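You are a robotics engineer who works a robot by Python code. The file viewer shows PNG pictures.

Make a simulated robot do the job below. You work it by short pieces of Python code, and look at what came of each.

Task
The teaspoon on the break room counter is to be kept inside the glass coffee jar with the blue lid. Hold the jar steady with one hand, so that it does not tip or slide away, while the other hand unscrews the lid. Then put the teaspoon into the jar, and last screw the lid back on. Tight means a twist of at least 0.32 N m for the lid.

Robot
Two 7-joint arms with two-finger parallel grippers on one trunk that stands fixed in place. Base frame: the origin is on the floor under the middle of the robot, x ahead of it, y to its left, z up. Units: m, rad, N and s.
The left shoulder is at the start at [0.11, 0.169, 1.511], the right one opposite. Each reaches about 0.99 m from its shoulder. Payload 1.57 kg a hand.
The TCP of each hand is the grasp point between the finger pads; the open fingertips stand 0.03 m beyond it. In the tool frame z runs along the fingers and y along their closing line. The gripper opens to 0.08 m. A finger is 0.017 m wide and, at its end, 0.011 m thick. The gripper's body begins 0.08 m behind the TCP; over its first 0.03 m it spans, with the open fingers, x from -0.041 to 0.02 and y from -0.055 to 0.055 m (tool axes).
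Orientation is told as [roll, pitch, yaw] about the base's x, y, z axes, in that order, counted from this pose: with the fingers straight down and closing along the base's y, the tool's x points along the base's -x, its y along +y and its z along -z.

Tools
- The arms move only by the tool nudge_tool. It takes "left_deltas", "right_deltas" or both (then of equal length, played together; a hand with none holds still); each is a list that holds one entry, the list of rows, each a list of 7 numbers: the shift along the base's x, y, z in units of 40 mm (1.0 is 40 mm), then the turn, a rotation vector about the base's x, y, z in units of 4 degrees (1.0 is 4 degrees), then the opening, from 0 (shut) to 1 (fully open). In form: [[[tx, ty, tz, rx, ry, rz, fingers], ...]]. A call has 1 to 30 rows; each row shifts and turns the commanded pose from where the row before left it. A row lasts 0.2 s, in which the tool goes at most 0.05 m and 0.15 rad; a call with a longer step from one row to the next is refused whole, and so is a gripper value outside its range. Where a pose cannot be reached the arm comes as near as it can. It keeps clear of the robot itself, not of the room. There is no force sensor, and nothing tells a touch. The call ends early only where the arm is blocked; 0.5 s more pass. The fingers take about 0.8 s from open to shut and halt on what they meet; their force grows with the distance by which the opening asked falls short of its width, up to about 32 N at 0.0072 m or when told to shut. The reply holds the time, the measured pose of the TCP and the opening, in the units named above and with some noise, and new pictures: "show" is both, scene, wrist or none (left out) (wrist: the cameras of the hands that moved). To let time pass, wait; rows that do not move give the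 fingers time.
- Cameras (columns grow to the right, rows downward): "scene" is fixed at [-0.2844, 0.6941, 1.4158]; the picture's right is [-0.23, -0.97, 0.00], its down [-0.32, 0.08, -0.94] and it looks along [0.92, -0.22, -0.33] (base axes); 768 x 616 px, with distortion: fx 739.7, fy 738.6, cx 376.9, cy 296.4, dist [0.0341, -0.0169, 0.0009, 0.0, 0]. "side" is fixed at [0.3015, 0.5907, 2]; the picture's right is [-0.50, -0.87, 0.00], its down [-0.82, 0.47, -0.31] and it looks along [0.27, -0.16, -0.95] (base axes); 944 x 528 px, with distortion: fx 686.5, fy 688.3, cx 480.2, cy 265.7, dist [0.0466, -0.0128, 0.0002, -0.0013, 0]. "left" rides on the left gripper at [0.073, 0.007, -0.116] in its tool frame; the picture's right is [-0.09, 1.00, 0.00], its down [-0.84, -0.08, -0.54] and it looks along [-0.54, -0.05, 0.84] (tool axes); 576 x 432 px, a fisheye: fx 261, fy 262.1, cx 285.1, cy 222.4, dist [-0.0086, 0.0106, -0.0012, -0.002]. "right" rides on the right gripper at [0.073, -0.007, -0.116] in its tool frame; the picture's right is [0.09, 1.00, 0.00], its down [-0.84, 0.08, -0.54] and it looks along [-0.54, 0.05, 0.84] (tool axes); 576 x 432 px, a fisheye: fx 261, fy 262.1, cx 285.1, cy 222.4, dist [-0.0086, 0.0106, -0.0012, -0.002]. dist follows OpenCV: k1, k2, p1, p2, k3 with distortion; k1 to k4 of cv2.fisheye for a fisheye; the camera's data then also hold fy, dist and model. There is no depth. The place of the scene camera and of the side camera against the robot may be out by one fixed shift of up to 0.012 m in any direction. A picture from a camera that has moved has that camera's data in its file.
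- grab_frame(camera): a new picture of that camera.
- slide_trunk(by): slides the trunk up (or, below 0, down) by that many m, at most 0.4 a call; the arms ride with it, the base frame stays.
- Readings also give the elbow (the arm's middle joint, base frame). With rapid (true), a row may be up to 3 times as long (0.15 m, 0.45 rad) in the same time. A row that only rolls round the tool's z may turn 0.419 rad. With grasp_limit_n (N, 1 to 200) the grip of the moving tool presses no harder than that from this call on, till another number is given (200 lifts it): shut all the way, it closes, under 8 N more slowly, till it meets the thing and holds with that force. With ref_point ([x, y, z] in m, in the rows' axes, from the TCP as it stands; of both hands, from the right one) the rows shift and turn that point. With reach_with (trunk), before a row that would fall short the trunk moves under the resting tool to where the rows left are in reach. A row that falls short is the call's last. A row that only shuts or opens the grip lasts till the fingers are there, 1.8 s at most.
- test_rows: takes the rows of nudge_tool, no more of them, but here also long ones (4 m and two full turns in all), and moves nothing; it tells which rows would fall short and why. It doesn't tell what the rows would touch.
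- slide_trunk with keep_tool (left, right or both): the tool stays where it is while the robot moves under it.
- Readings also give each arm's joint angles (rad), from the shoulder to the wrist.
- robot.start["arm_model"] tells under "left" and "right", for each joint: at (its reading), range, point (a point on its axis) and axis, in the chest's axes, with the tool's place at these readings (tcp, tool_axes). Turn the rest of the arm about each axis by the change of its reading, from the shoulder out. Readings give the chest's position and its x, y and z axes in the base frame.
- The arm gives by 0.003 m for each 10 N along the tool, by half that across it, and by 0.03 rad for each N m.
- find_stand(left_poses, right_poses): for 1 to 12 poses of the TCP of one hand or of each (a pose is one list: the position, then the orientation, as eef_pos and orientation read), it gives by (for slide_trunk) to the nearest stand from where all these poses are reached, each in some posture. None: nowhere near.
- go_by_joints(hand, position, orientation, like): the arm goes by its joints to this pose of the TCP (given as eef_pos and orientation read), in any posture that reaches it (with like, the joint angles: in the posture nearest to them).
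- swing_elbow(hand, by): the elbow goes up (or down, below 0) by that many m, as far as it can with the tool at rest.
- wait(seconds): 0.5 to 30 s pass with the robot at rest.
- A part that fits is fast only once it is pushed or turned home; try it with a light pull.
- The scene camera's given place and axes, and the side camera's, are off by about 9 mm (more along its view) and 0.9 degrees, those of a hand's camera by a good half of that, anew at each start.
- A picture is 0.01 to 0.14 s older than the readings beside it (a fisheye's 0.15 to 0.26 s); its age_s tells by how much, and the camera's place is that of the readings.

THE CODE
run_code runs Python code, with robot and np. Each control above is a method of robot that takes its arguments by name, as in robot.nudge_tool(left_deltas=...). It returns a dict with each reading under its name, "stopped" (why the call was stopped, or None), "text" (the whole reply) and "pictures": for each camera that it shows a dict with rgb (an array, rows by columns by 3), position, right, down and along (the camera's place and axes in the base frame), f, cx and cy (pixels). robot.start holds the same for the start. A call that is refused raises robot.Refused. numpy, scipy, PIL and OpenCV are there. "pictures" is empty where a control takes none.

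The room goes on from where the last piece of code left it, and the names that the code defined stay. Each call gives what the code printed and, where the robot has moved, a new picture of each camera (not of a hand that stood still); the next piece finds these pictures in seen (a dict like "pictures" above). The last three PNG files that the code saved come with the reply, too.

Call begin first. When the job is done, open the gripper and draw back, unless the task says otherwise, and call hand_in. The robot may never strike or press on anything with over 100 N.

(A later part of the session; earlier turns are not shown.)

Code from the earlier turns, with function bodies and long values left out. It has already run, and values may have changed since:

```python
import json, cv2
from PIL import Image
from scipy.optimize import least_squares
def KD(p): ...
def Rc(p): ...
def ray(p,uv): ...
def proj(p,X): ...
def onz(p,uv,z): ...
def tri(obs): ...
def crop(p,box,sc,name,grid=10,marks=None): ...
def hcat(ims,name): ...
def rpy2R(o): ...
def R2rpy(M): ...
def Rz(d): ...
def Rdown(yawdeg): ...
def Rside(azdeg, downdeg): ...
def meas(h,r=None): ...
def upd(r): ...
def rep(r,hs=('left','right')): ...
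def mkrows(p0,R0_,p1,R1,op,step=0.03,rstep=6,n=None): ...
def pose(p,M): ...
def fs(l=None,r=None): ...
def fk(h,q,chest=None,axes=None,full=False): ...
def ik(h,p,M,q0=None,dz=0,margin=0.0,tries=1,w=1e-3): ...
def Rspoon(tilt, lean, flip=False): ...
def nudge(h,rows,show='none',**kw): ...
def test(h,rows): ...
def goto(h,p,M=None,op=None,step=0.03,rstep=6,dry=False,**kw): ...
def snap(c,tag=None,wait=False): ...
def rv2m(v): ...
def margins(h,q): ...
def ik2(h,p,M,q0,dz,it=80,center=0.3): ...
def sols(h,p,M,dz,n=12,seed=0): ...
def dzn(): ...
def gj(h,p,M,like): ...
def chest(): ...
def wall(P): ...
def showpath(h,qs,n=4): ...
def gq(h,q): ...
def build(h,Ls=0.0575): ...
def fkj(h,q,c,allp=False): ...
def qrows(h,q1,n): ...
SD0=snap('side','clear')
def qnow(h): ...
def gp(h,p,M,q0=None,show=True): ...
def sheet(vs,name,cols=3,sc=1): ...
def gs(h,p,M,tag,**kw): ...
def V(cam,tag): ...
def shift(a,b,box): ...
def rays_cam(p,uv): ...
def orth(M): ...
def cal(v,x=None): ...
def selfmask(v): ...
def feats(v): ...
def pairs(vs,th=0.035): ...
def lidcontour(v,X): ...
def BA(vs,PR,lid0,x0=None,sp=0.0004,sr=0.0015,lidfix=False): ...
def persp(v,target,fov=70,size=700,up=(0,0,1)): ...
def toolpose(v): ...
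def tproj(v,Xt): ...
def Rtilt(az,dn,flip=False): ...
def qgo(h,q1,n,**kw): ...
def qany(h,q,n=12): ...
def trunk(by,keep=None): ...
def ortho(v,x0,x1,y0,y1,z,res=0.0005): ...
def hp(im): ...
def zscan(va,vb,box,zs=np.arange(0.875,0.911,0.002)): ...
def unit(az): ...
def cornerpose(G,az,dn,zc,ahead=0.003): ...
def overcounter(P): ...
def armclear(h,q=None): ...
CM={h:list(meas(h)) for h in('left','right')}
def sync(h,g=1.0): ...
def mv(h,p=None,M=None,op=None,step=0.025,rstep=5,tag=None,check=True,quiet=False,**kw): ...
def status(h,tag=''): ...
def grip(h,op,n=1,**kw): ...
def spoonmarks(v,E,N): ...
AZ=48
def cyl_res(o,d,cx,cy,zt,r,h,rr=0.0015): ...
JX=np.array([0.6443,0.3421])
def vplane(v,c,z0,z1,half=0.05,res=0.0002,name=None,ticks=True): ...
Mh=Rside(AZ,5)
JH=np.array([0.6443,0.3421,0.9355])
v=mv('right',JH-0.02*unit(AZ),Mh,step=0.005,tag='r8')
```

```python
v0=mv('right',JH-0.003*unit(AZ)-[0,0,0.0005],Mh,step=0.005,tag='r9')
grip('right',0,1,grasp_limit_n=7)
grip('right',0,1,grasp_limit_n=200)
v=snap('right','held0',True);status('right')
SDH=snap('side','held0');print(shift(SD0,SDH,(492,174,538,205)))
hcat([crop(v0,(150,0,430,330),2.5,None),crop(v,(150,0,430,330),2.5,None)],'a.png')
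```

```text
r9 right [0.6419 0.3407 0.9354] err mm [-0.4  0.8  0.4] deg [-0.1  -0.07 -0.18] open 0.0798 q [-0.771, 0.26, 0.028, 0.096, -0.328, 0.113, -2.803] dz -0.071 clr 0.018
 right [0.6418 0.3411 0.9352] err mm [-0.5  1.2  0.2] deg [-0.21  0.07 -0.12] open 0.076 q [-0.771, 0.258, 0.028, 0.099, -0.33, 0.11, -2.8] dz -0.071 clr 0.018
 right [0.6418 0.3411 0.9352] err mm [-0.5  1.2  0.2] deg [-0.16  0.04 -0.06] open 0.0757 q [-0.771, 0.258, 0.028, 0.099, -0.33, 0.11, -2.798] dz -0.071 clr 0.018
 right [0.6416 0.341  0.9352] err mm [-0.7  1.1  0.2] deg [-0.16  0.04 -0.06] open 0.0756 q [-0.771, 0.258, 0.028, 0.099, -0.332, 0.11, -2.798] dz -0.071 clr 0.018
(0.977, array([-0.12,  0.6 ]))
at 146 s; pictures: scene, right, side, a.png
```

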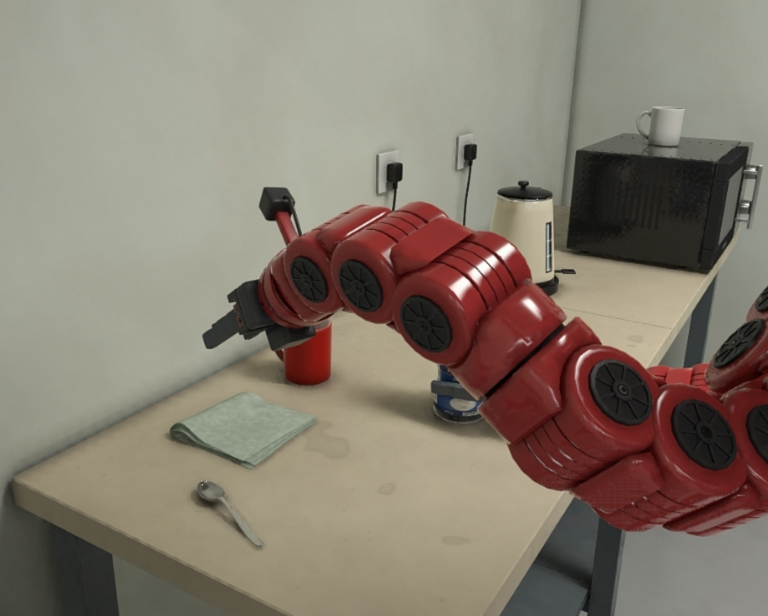

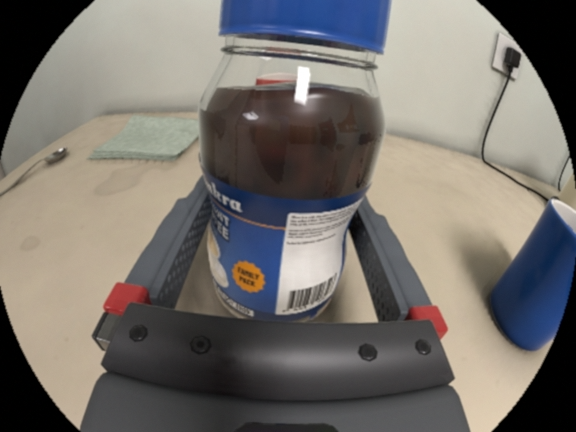

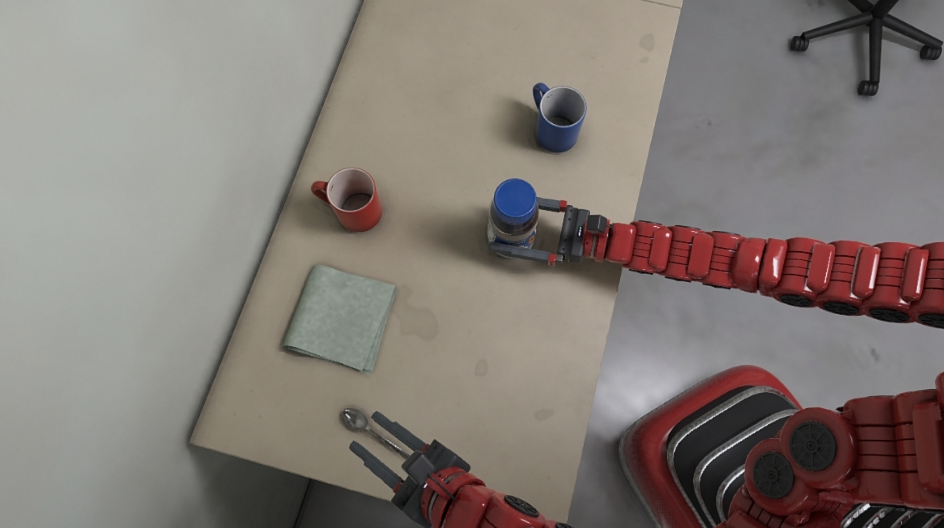

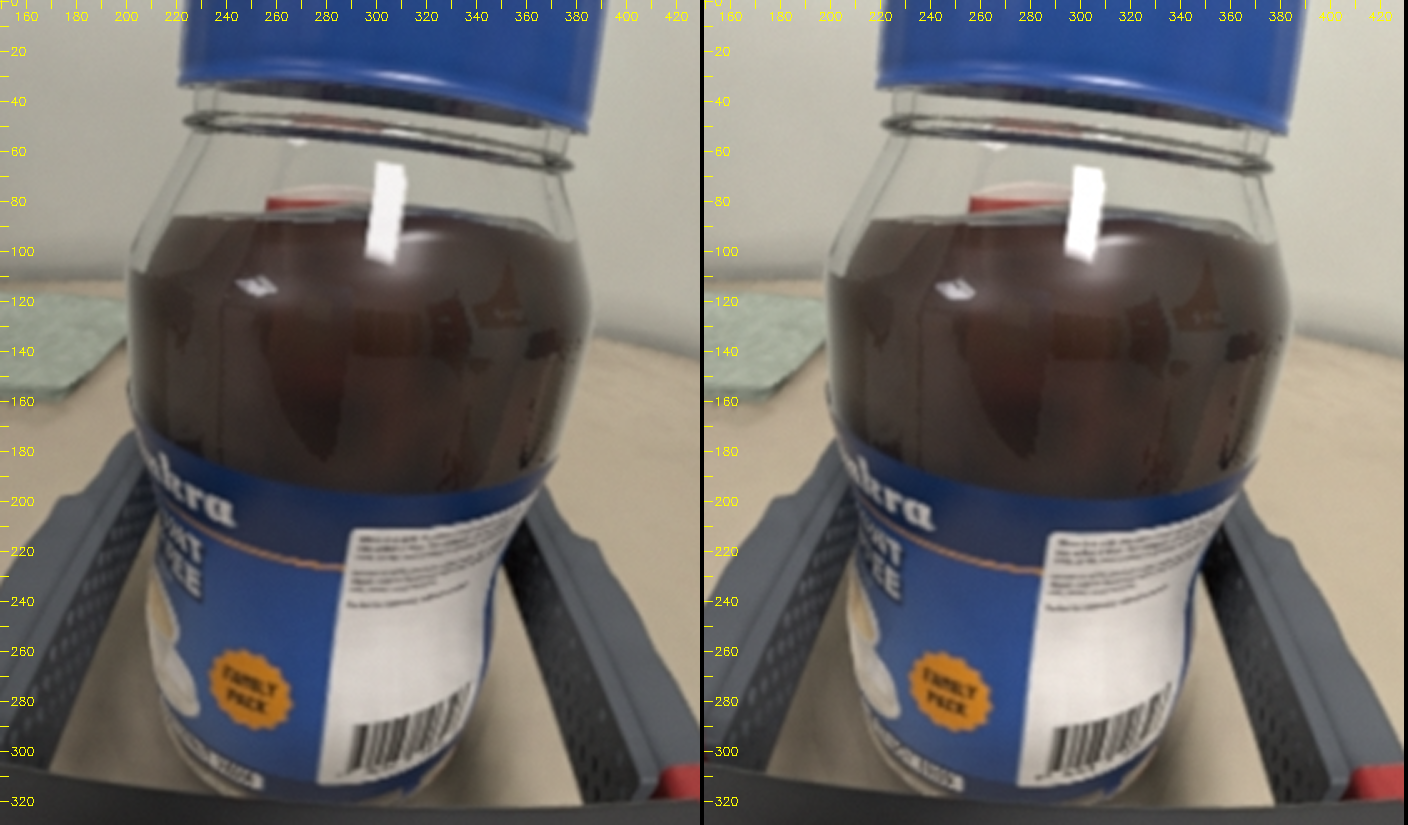

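```python
e,qA,pts=ik2('left',np.array([0.56,0.55,1.11]),Rdown(0),np.array([1.5,0.55,-0.5,0.06,0.12,-0.62,-0.4]),dzn());print(e,qA.round(2),margins('left',qA).round(0))
e,qB,pts=ik2('left',np.array([0.644,0.343,1.10]),Rdown(0),np.array([1.15,0.55,-0.5,0.06,0.12,-0.62,0]),dzn());print(e,qB.round(2),margins('left',qB).round(0))
qm=np.array([1.15,0.45,0.05,0.2,0.8,-0.55,1.2])
showpath('left',[qnow('left'),qm,qA,qB],3)
```

```text
4.895574394619072e-16 [ 1.27  0.59 -0.37  0.04  0.14 -0.63 -0.49] [ 68.  10.  30.  77. 156.  10. 144.]
3.685835072042176e-16 [ 1.11  0.58 -0.52  0.06  0.15 -0.63 -0.03] [ 77.  11.  12.  82. 155.   8. 171.]
[ 1.02  0.28  0.4   0.35  1.3  -0.46  2.3 ] tcp [0.41 0.75 1.16] z [ 0.78  0.4  -0.48] wall 0.23 elb [0.14 0.51 1.18] wr [0.25 0.66 1.27]
[ 1.08  0.37  0.23  0.28  1.05 -0.51  1.75] tcp [0.46 0.77 1.17] z [ 0.81  0.29 -0.52] wall 0.19 elb [0.19 0.54 1.2 ] wr [0.29 0.7  1.28]
[ 1.15  0.45  0.05  0.2   0.8  -0.55  1.2 ] tcp [0.54 0.73 1.18] z [ 0.77  0.08 -0.64] wall 0.17 elb [0.26 0.55 1.26] wr [0.37 0.71 1.32]

[ 1.19  0.5  -0.09  0.15  0.58 -0.58  0.64] tcp [0.58 0.66 1.16] z [ 0.61 -0.07 -0.79] wall 0.19 elb [0.31 0.54 1.3 ] wr [0.45 0.68 1.33]
[ 1.23  0.54 -0.23  0.09  0.36 -0.6   0.07] tcp [0.59 0.6  1.13] z [ 0.34 -0.11 -0.93] wall 0.24 elb [0.35 0.5  1.33] wr [0.52 0.62 1.33]
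[ 1.27  0.59 -0.37  0.04  0.14 -0.63 -0.49] tcp [0.56 0.55 1.11] z [-0.  0. -1.] wall 0.3 elb [0.39 0.46 1.36] wr [0.56 0.55 1.33]

[ 1.21  0.59 -0.42  0.05  0.14 -0.63 -0.34] tcp [0.6  0.49 1.11] z [-0.  0. -1.] wall 0.32 elb [0.41 0.42 1.35] wr [0.6  0.49 1.32]
[ 1.16  0.58 -0.47  0.05  0.15 -0.63 -0.18] tcp [0.62 0.42 1.1 ] z [-0.  0. -1.] wall 0.34 elb [0.43 0.38 1.35] wr [0.63 0.42 1.32]
[ 1.11  0.58 -0.52  0.06  0.15 -0.63 -0.03] tcp [0.64 0.34 1.1 ] z [-0.  0. -1.] wall 0.38 elb [0.45 0.34 1.34] wr [0.64 0.34 1.32]
at 146 s; pictures: none, as the robot has not moved
```

```python
grip('left',1.0,1,grasp_limit_n=200)
qany('left',qm,14);status('right')
gj('left',[0.56,0.55,1.11],Rdown(0),qA);CM['left']=[np.array([0.56,0.55,1.11]),Rdown(0)];status('right')
v=mv('left',[0.644,0.343,1.10],Rdown(0),tag='d0');status('right')
```

```text
left [0.4188 0.67   1.1266] err mm [ 1.4 -0.2  0.5] deg [-0.19  0.04 -0.07] open 0.0798 q [0.953, 0.201, 0.576, 0.429, 1.555, -0.424, 2.855] dz -0.071 clr 0.24
left pos [0.5357, 0.7267, 1.179] rpy [-46.64, 21.31, 114.76] open 0.0798 q [1.094, 0.449, 0.094, 0.202, 0.833, -0.553, 1.197] elb [0.253, 0.5471, 1.2633]
t 149.1 stopped None
 right [0.6418 0.3408 0.9354] err mm [-0.5  0.9  0.4] deg [-0.13 -0.01 -0.12] open 0.0756 q [-0.796, 0.262, 0.042, 0.091, -0.304, 0.119, -2.808] dz -0.068 clr 0.02
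left pos [0.5596, 0.5517, 1.11] rpy [0.0, -0.06, 0.0] open 0.0798 q [1.278, 0.602, -0.379, 0.03, 0.168, -0.618, -0.487] elb [0.3842, 0.4554, 1.3609]
t 151.7 stopped None
 right [0.6421 0.3406 0.9355] err mm [-0.2  0.7  0.5] deg [-0.13 -0.01 -0.12] open 0.0756 q [-0.831, 0.258, 0.061, 0.096, -0.3, 0.113, -2.78] dz -0.071 clr 0.017
d0 left [0.6435 0.343  1.0995] err mm [-0.5  0.  -0.5] deg [ 0.   -0.06  0.  ] open 0.0798 q [1.119, 0.586, -0.527, 0.059, 0.171, -0.63, -0.017] dz -0.071 clr 0.374
 right [0.6422 0.3406 0.9355] err mm [-0.1  0.7  0.5] deg [-0.12 -0.   -0.12] open 0.0756 q [-0.831, 0.26, 0.061, 0.096, -0.298, 0.113, -2.782] dz -0.071 clr 0.019
at 155 s; pictures: scene, left, side
```

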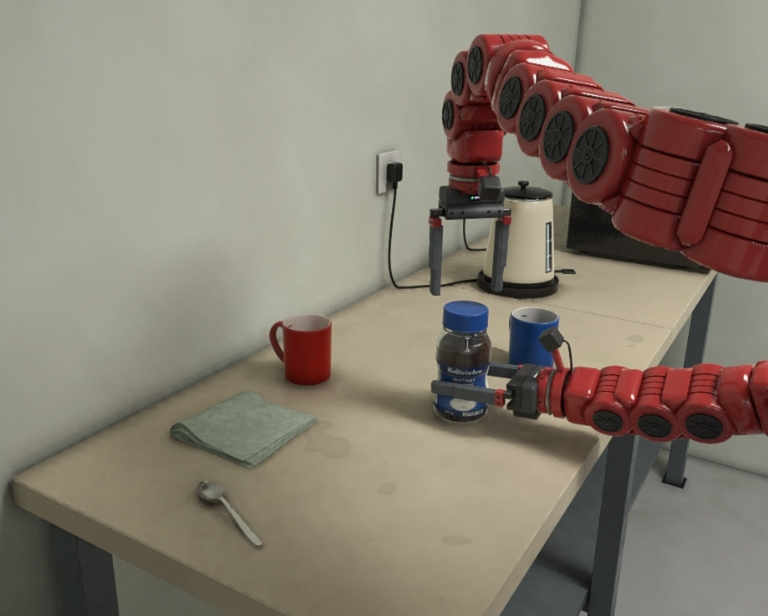

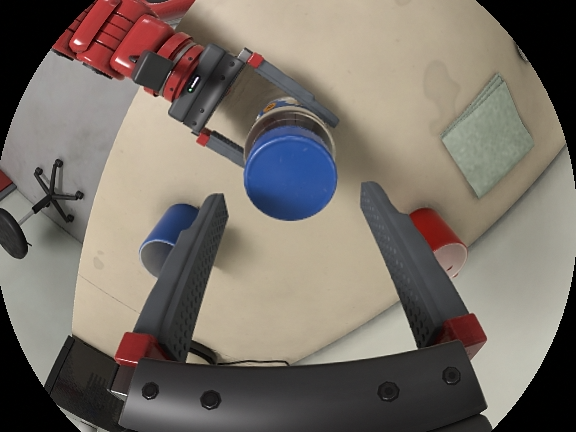

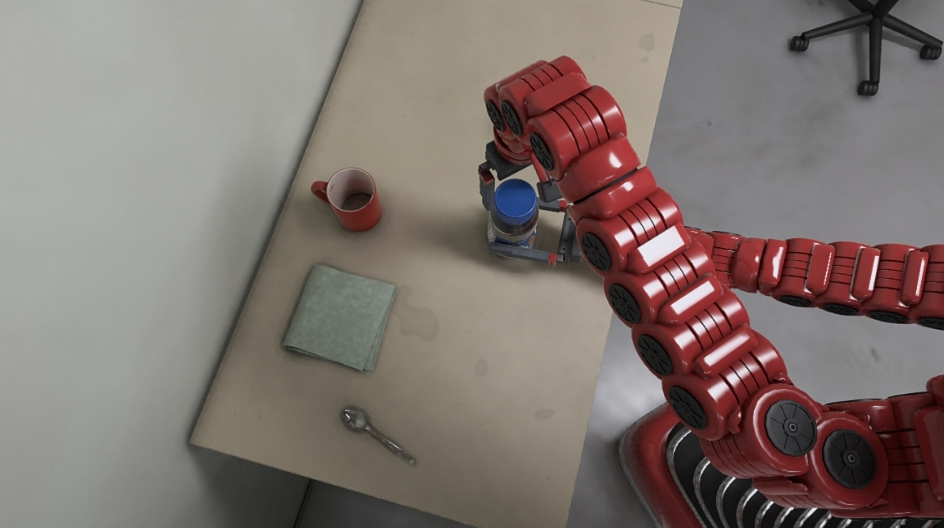

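```python
def fitlid(v,guess,fixz=True,r=0.0317,h=0.0272):
    w=cal(v);lc=lidcontour(v,[guess[0],guess[1],guess[2]-0.003]);m=selfmask(v);lc=lc[m[lc[:,1].round().astype(int),lc[:,0].round().astype(int)]>0]
    d=rays_cam(v,lc)@Rc(w).T
    f=(lambda x:cyl_res(w['position'],d,x[0],x[1],guess[2],r,h)) if fixz else (lambda x:cyl_res(w['position'],d,x[0],x[1],x[2],r,h))
    s=least_squares(f,np.array(guess[:2] if fixz else guess[:3],float),loss='cauchy',f_scale=0.0003,x_scale=0.001)
    return s.x.round(4),round(float(np.median(np.abs(s.fun)))*1e3,2)
LP=np.array([0.6443,0.3421,1.045])
print(fitlid(V('left','c8'),LP),fitlid(V('left','c6'),LP),fitlid(V('left','c3'),LP))
print(fitlid(v,LP))
for yaw in (-50,-100,-150):
    v=mv('left',[0.644,0.343,1.095],Rdown(yaw),rstep=7,tag='d%d'%yaw);print(fitlid(v,LP),fitlid(v,LP,False))
```

```text
(array([0.6461, 0.3423]), 0.47) (array([0.6447, 0.3428]), 0.21) (array([0.6437, 0.3428]), 0.21)
(array([0.6429, 0.3423]), 0.26)
d-50 left [0.6453 0.342  1.0942] err mm [ 1.3 -1.  -0.8] deg [ 0.12  0.03 -0.08] open 0.0798 q [1.117, 0.588, -0.527, 0.051, 0.175, -0.621, -0.894] dz -0.071 clr 0.373
(array([0.6436, 0.3422]), 0.26) (array([0.6431, 0.3428, 1.0462]), 0.24)
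d-100 left [0.6431 0.3433 1.0945] err mm [-0.9  0.3 -0.5] deg [-0.09  0.13 -0.15] open 0.0798 q [1.122, 0.588, -0.527, 0.052, 0.178, -0.623, -1.768] dz -0.071 clr 0.374
(array([0.6726, 0.4758]), 19.23) (array([0.6587, 0.4472, 1.2279]), 0.01)
d-150 left [0.6439 0.3434 1.0949] err mm [-0.1  0.4 -0.1] deg [-0.09  0.28 -0.  ] open 0.0798 q [1.11, 0.59, -0.522, 0.051, 0.178, -0.623, -2.639] dz -0.072 clr 0.375
(array([0.6426, 0.3427]), 0.68) (array([0.643 , 0.3429, 1.0458]), 0.58)
at 163 s; pictures: scene, left, side
```

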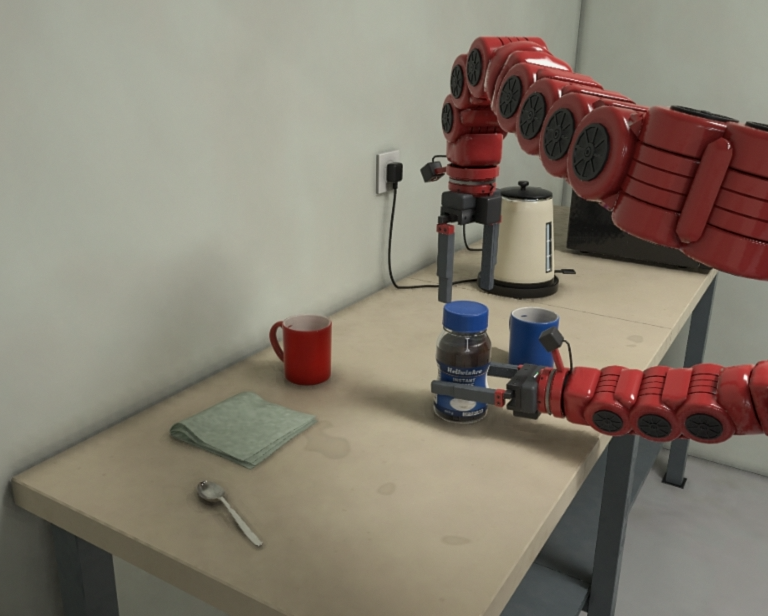

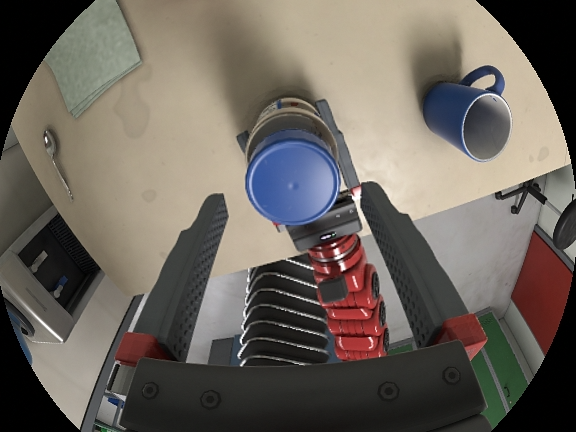

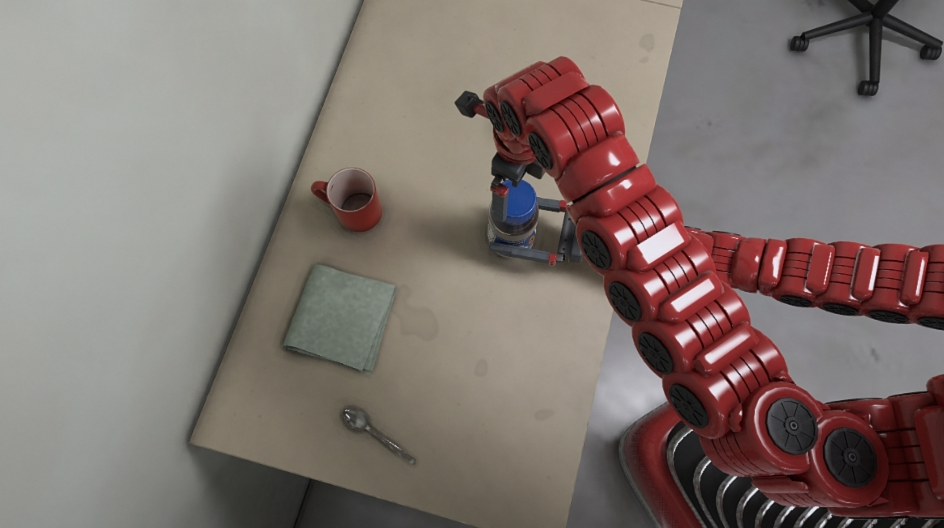

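```python
LP=np.array([0.6433,0.3425,1.045])
mv('left',[LP[0],LP[1],1.075],Rdown(-150),step=0.01)
v=mv('left',[LP[0],LP[1],1.0525],Rdown(-150),step=0.006,tag='e0')
def lidtool(v,guess,fixz=True):
    x,e=fitlid(v,guess,fixz);p,M=toolpose(v);X=np.r_[x[:2],guess[2] if fixz else x[2]];return X,(M.T@(X-p)*1e3).round(1),e
print(lidtool(v,LP),lidtool(v,LP,False))
vr=snap('right','e0')
hcat([crop(v,(190,110,400,320),3,None),crop(vr,(180,0,440,120),3,None)],'a.png')
```

```text
left [0.6426 0.3424 1.0748] err mm [-0.7 -0.1 -0.2] deg [-0.05  0.43 -0.  ] open 0.0798 q [1.126, 0.585, -0.536, 0.037, 0.164, -0.602, -2.641] dz -0.072 clr 0.355
e0 left [0.6435 0.3419 1.0515] err mm [ 0.2 -0.6 -1. ] deg [-0.14  0.25 -0.  ] open 0.0798 q [1.129, 0.579, -0.543, 0.019, 0.148, -0.574, -2.644] dz -0.072 clr 0.331
(array([0.6428, 0.3428, 1.045 ]), array([-0.1, -1.1,  6.5]), 0.68) (array([0.6437, 0.3423, 1.0468]), array([ 0.4, -0.2,  4.7]), 0.43)
at 166 s; pictures: scene, left, side, a.png
```

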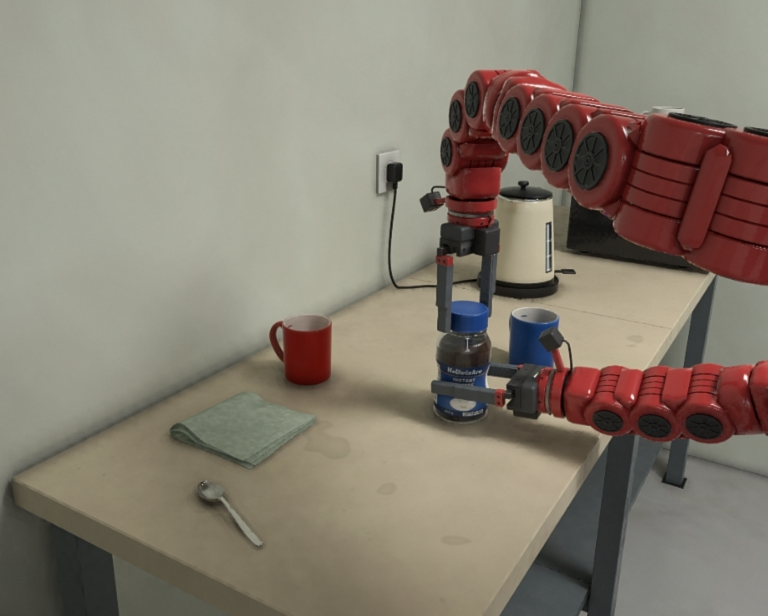

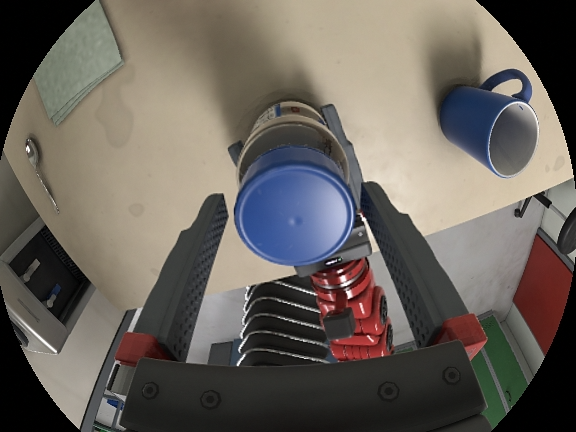

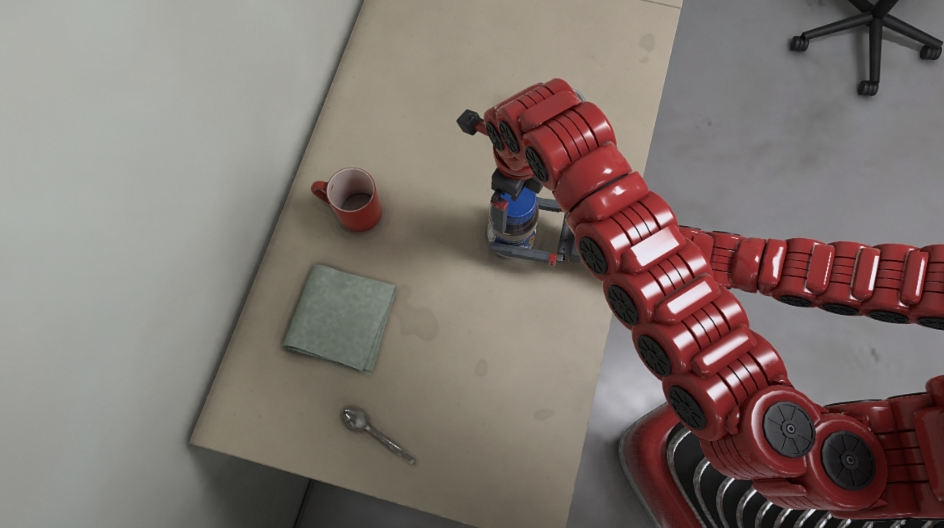

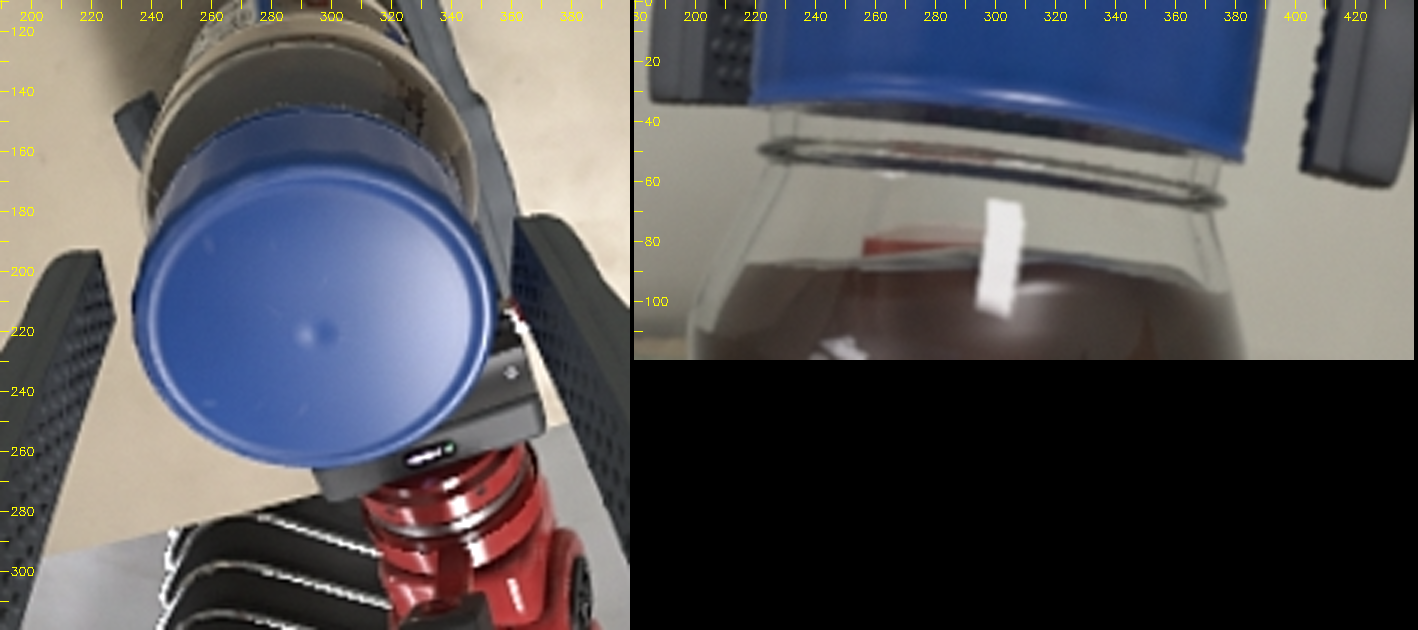

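```python
ZG=1.0565
mv('left',[LP[0],LP[1],ZG],Rdown(-150),step=0.004)
grip('left',0,1,grasp_limit_n=8)
grip('left',0,1,grasp_limit_n=200)
vl0=snap('left','u0',True);vr0=snap('right','u0');status('left');status('right')
def yawof(h):
    M=meas(h)[1];return float(np.degrees(np.arctan2(-M[1,0],-M[0,0])))
def jarstate(vr):
    return shift(V('right','held0'),vr,(225,205,335,312)),shift(V('right','held0'),vr,(270,22,340,46))
print(jarstate(vr0))
vl=mv('left',[LP[0],LP[1],ZG],Rdown(-130),rstep=2.5,tag='u1');vr=snap('right','u1');status('right');print(jarstate(vr))
hcat([crop(vl0,(210,130,380,290),3,None),crop(vl,(210,130,380,290),3,None)],'a.png')
hcat([crop(vr0,(180,0,440,330),2.5,None),crop(vr,(180,0,440,330),2.5,None)],'b.png')
```

```text
left [0.6431 0.3432 1.0567] err mm [-0.2  0.7  0.2] deg [-0.14  0.25 -0.  ] open 0.0798 q [1.131, 0.579, -0.543, 0.023, 0.152, -0.579, -2.644] dz -0.072 clr 0.335
 left [0.6433 0.342  1.0563] err mm [ 0.  -0.5 -0.2] deg [-0.05 -0.03 -0.06] open 0.0649 q [1.143, 0.579, -0.55, 0.024, 0.152, -0.579, -2.641] dz -0.072 clr 0.335
 left [0.6434 0.342  1.0563] err mm [ 0.1 -0.5 -0.2] deg [-0.05 -0.03 -0.06] open 0.0642 q [1.141, 0.579, -0.548, 0.024, 0.152, -0.579, -2.641] dz -0.072 clr 0.336
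 left [0.6434 0.342  1.0562] err mm [ 0.1 -0.5 -0.3] deg [-0.05 -0.03 -0.06] open 0.0642 q [1.14, 0.579, -0.548, 0.024, 0.152, -0.579, -2.641] dz -0.072 clr 0.336
 right [0.6423 0.3405 0.9363] err mm [0.  0.6 1.3] deg [-0.14 -0.03 -0.06] open 0.0756 q [-0.831, 0.26, 0.061, 0.096, -0.297, 0.113, -2.786] dz -0.072 clr 0.019
((0.999, array([-0.14,  0.03])), (0.994, array([-0.31,  0.37])))
u1 left [0.6427 0.3437 1.0561] err mm [-0.6  1.2 -0.4] deg [-0.12 -0.05 -0.29] open 0.0642 q [1.138, 0.586, -0.548, 0.017, 0.168, -0.574, -2.3] dz -0.073 clr 0.335
 right [0.6413 0.3424 0.9379] err mm [-1.   2.5  2.9] deg [ 0.18 -0.27  0.51] open 0.0756 q [-0.829, 0.262, 0.061, 0.093, -0.318, 0.12, -2.766] dz -0.073 clr 0.019
((0.995, array([ 0.01, -0.31])), (0.952, array([1.16, 0.19])))
at 174 s; pictures: scene, left, side, a.png, b.png
```

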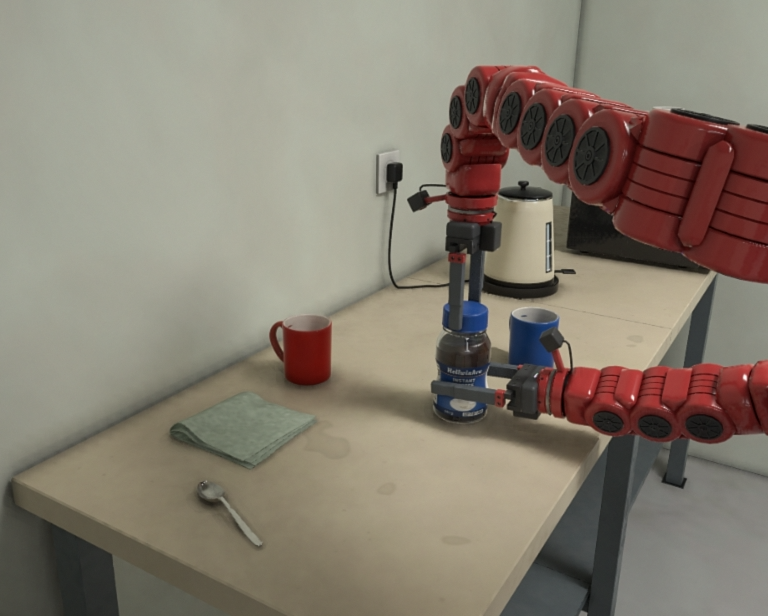

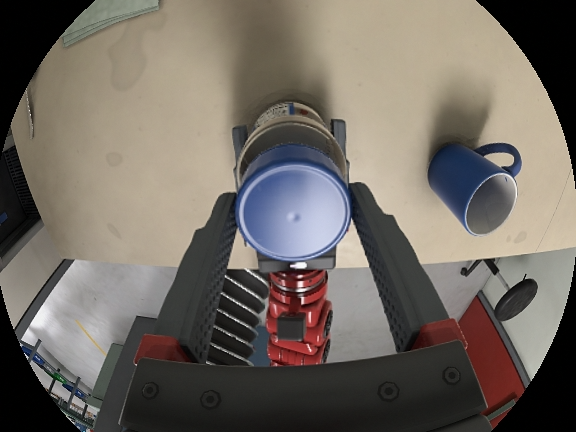

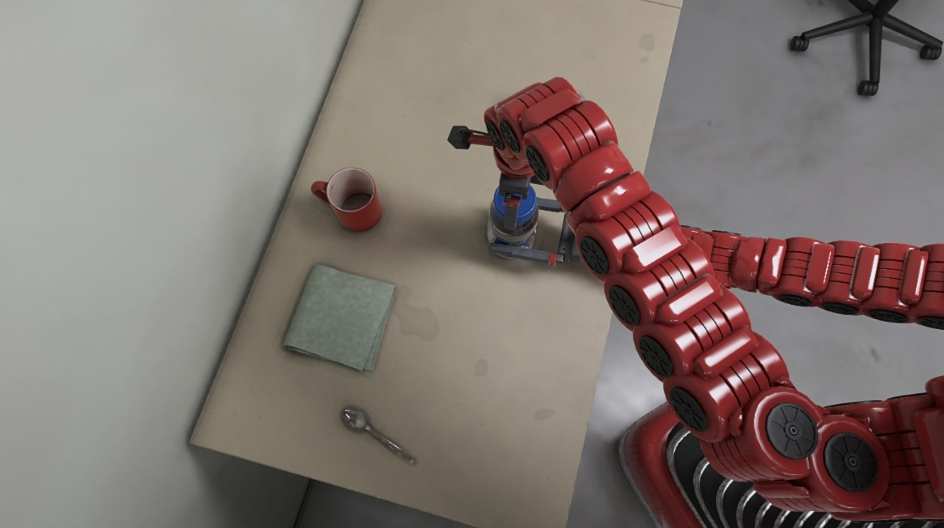

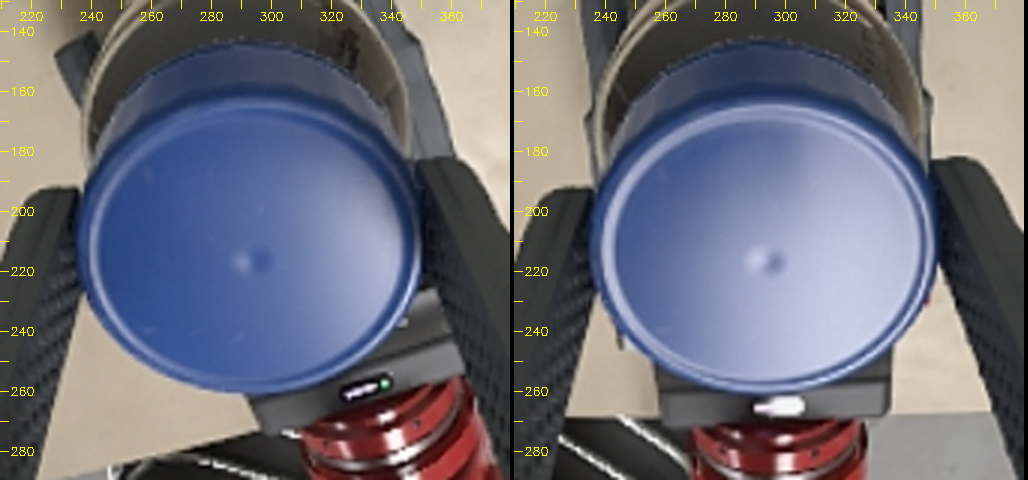

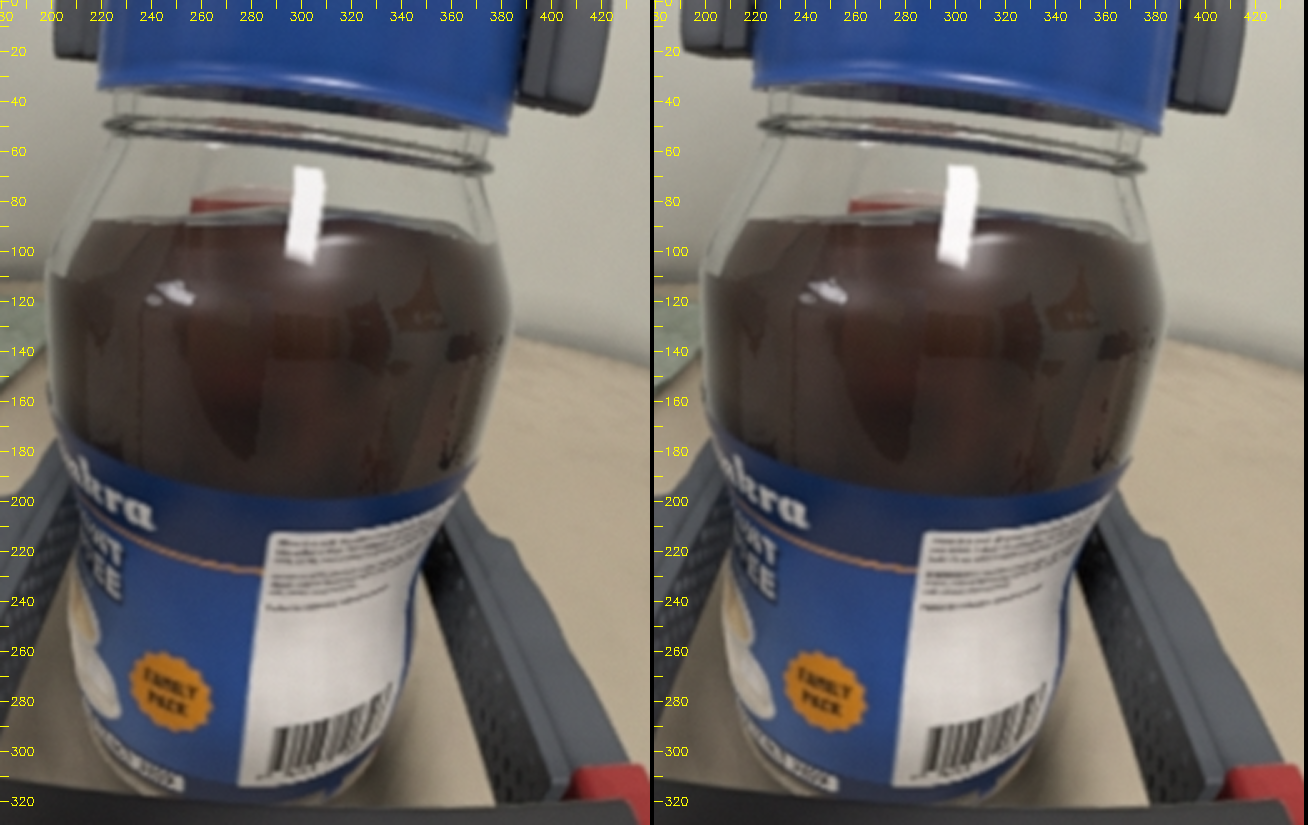

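```python
def lidedge(vr):
    rgb=vr['rgb'].astype(np.float32);b=(rgb[...,2]-rgb[...,0])/(rgb.sum(2)+30);out=[]
    for x in (235,300,365):
        col=b[:90,x-4:x+5].mean(1);idx=np.where(col>0.1)[0]
        if len(idx)==0: out.append(None);continue
        k=idx.max();out.append(round(float(k+(col[k]-0.1)/(col[k]-col[k+1])),2) if k<89 else 89)
    return out
def ring(vr): return shift(V('right','held0'),vr,(228,44,270,56))[1]
print('closed',lidedge(V('right','held0')),lidedge(vr0),lidedge(vr))
LOG=[]
def turn(yaw,z,tag,rstep=4,xy=None):
    xy=LP[:2] if xy is None else xy
    vl=mv('left',[xy[0],xy[1],z],Rdown(yaw),rstep=rstep,tag=tag);vr=snap('right',tag);status('right')
    try: js=jarstate(vr)[0]
    except Exception as ex: js=None
    print('   label',js,'lid edge',lidedge(vr));LOG.append((yaw,z,lidedge(vr)));return vl,vr
for yaw in (-90,-50,-10):
    vl,vr=turn(yaw,ZG+0.003*(yaw+150)/360,'u%d'%yaw)
hcat([crop(vl0,(210,130,380,290),3,None),crop(vl,(210,130,380,290),3,None)],'a.png')
hcat([crop(vr0,(180,0,440,130),3,None),crop(vr,(180,0,440,130),3,None)],'b.png')
```

```text
closed [33.08, 37.84, 48.42] [33.51, 37.63, 48.66] [32.89, 37.14, 47.6]
u-90 left [0.6422 0.3438 1.0566] err mm [-1.1  1.3 -0.4] deg [-0.06 -0.11 -0.24] open 0.0642 q [1.141, 0.56, -0.546, 0.045, 0.099, -0.599, -1.6] dz -0.073 clr 0.336
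 right [0.6412 0.3424 0.938 ] err mm [-1.1  2.5  3. ] deg [ 0.02 -0.1   0.28] open 0.0758 q [-0.826, 0.26, 0.059, 0.096, -0.326, 0.117, -2.759] dz -0.073 clr 0.018
   label (0.997, array([-0.07, -0.05])) lid edge [31.39, 36.07, 46.65]
u-50 left [0.6425 0.3415 1.0577] err mm [-0.8 -1.   0.4] deg [ 0.11 -0.13 -0.02] open 0.0642 q [1.136, 0.539, -0.546, 0.059, 0.042, -0.609, -0.904] dz -0.066 clr 0.336
 right [0.6413 0.3426 0.9381] err mm [-1.   2.7  3.1] deg [ 0.18 -0.18  0.45] open 0.0758 q [-0.819, 0.269, 0.056, 0.075, -0.293, 0.134, -2.805] dz -0.066 clr 0.017
   label (0.997, array([-0.08, -0.02])) lid edge [30.94, 32.78, 45.59]
u-10 left [0.6431 0.3414 1.0581] err mm [-0.2 -1.1  0.4] deg [ 0.17 -0.03 -0.14] open 0.0642 q [1.138, 0.562, -0.548, 0.031, 0.103, -0.583, -0.202] dz -0.061 clr 0.336
 right [0.6428 0.3413 0.9364] err mm [0.5 1.4 1.4] deg [ 0.16 -0.12  0.62] open 0.0758 q [-0.834, 0.278, 0.063, 0.058, -0.267, 0.148, -2.824] dz -0.061 clr 0.02
   label (0.998, array([-0.18,  0.28])) lid edge [30.22, 34.71, 42.65]
at 188 s; pictures: scene, left, side, a.png, b.png
```

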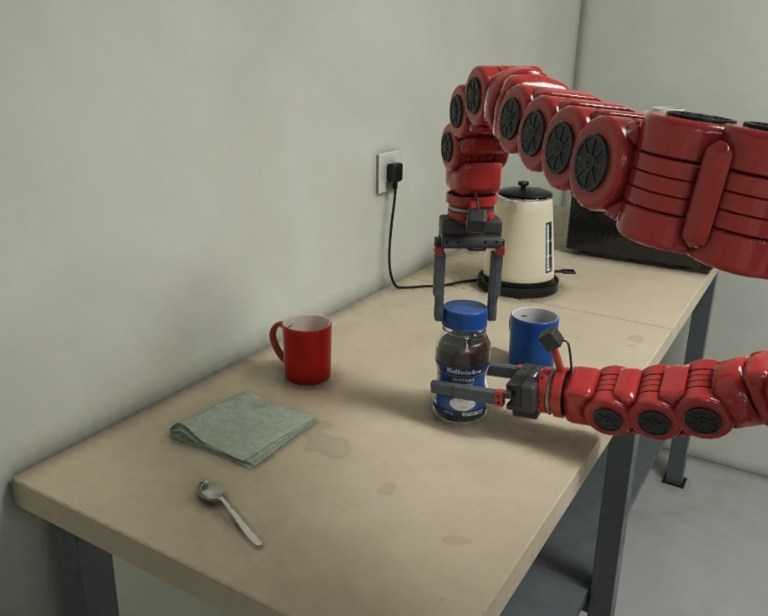

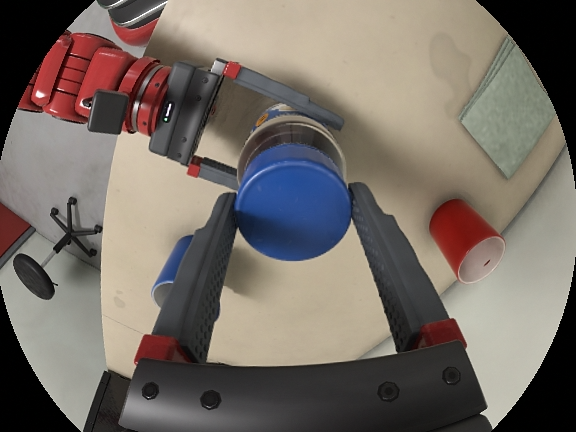

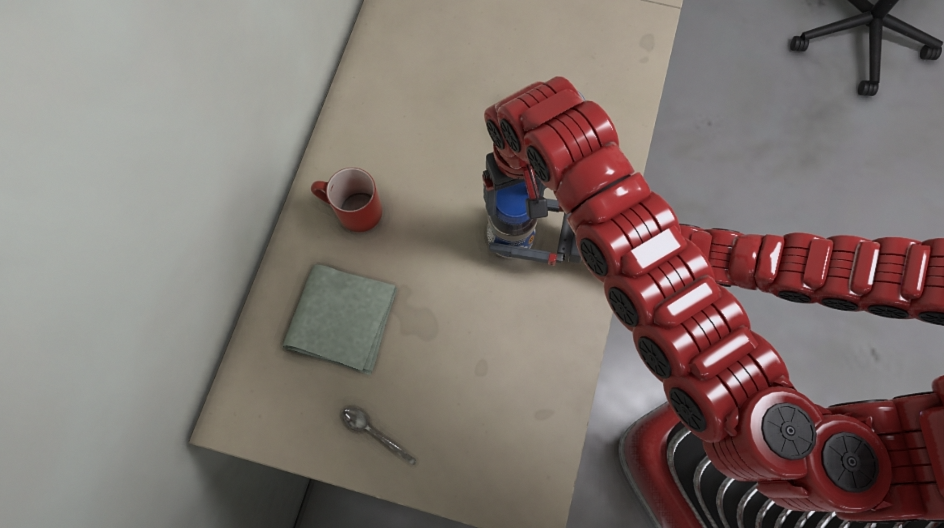

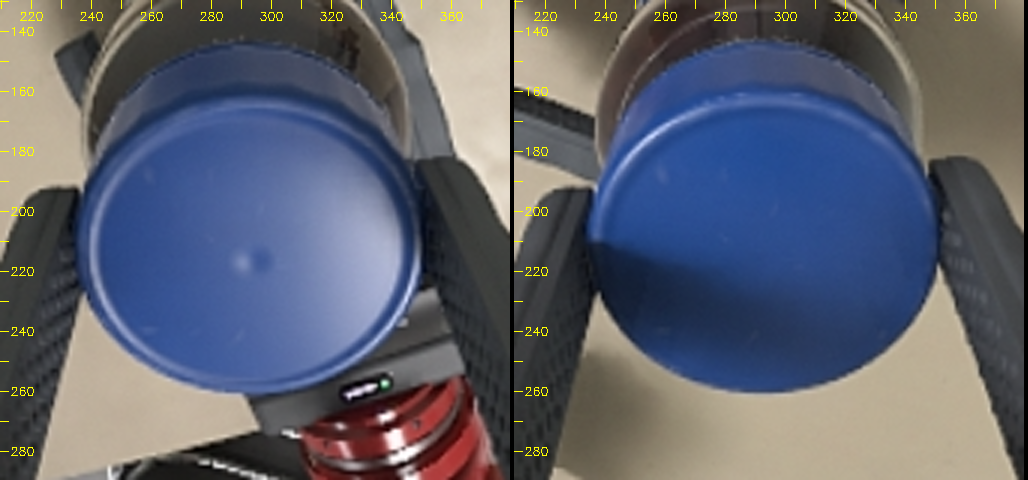

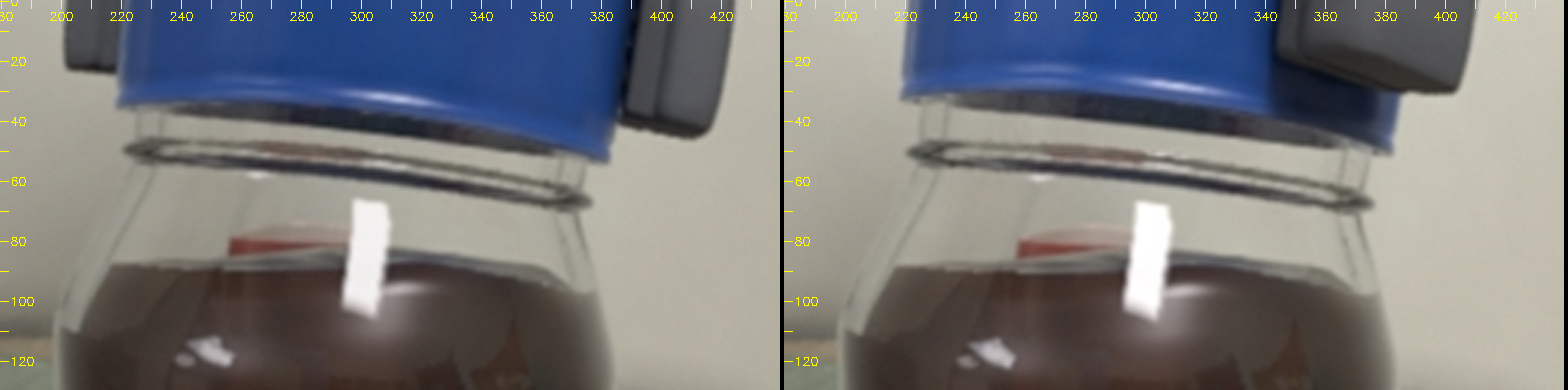

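```python
for yaw in (40,85,125,158):
    vl,vr=turn(yaw,ZG+0.003*(yaw+150)/360,'u%d'%yaw,rstep=5)
hcat([crop(vl0,(210,130,380,290),3,None),crop(vl,(210,130,380,290),3,None)],'a.png')
hcat([crop(vr0,(180,0,440,130),3,None),crop(vr,(180,0,440,130),3,None)],'b.png')
```

```text
u40 left [0.6423 0.3432 1.059 ] err mm [-1.   0.7  0.9] deg [-0.01 -0.08 -0.01] open 0.0642 q [1.14, 0.572, -0.55, 0.023, 0.133, -0.574, 0.674] dz -0.062 clr 0.338
 right [0.6416 0.3413 0.937 ] err mm [-0.7  1.4  2. ] deg [ 0.07 -0.05  0.68] open 0.0757 q [-0.836, 0.276, 0.065, 0.059, -0.269, 0.147, -2.82] dz -0.062 clr 0.017
   label (0.998, array([-0.18,  0.32])) lid edge [28.72, 32.98, 43.54]
u85 left [0.6427 0.3426 1.0589] err mm [-0.6  0.1  0.4] deg [-0.04  0.23  0.03] open 0.0642 q [1.126, 0.572, -0.539, 0.024, 0.129, -0.579, 1.456] dz -0.064 clr 0.338
 right [0.6417 0.3417 0.9373] err mm [-0.6  1.8  2.3] deg [ 0.32 -0.19  0.73] open 0.0757 q [-0.838, 0.276, 0.065, 0.059, -0.267, 0.148, -2.819] dz -0.064 clr 0.016
   label (0.994, array([-0.18, -0.07])) lid edge [27.41, 37.43, 41.88]
u125 left [0.6424 0.3426 1.0592] err mm [-0.9  0.1  0.4] deg [-0.1   0.14  0.19] open 0.0641 q [1.133, 0.571, -0.545, 0.024, 0.129, -0.579, 2.157] dz -0.063 clr 0.336
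 right [0.6419 0.3418 0.9372] err mm [-0.4  1.9  2.2] deg [ 0.2  -0.16  0.62] open 0.0757 q [-0.838, 0.278, 0.066, 0.059, -0.269, 0.148, -2.819] dz -0.063 clr 0.019
   label (0.997, array([-0.27,  0.41])) lid edge [26.81, 35.26, 41.1]
u158 left [0.6425 0.3425 1.0592] err mm [-0.8  0.   0.1] deg [-0.18  0.01 -0.15] open 0.0641 q [1.136, 0.571, -0.546, 0.026, 0.129, -0.578, 2.728] dz -0.063 clr 0.339
 right [0.6419 0.3416 0.9373] err mm [-0.4  1.7  2.3] deg [ 0.21 -0.15  0.73] open 0.0757 q [-0.838, 0.278, 0.066, 0.058, -0.269, 0.148, -2.819] dz -0.063 clr 0.018
   label (0.997, array([-0.33,  0.44])) lid edge [26.69, 37.13, 40.49]
at 203 s; pictures: scene, left, side, a.png, b.png
```

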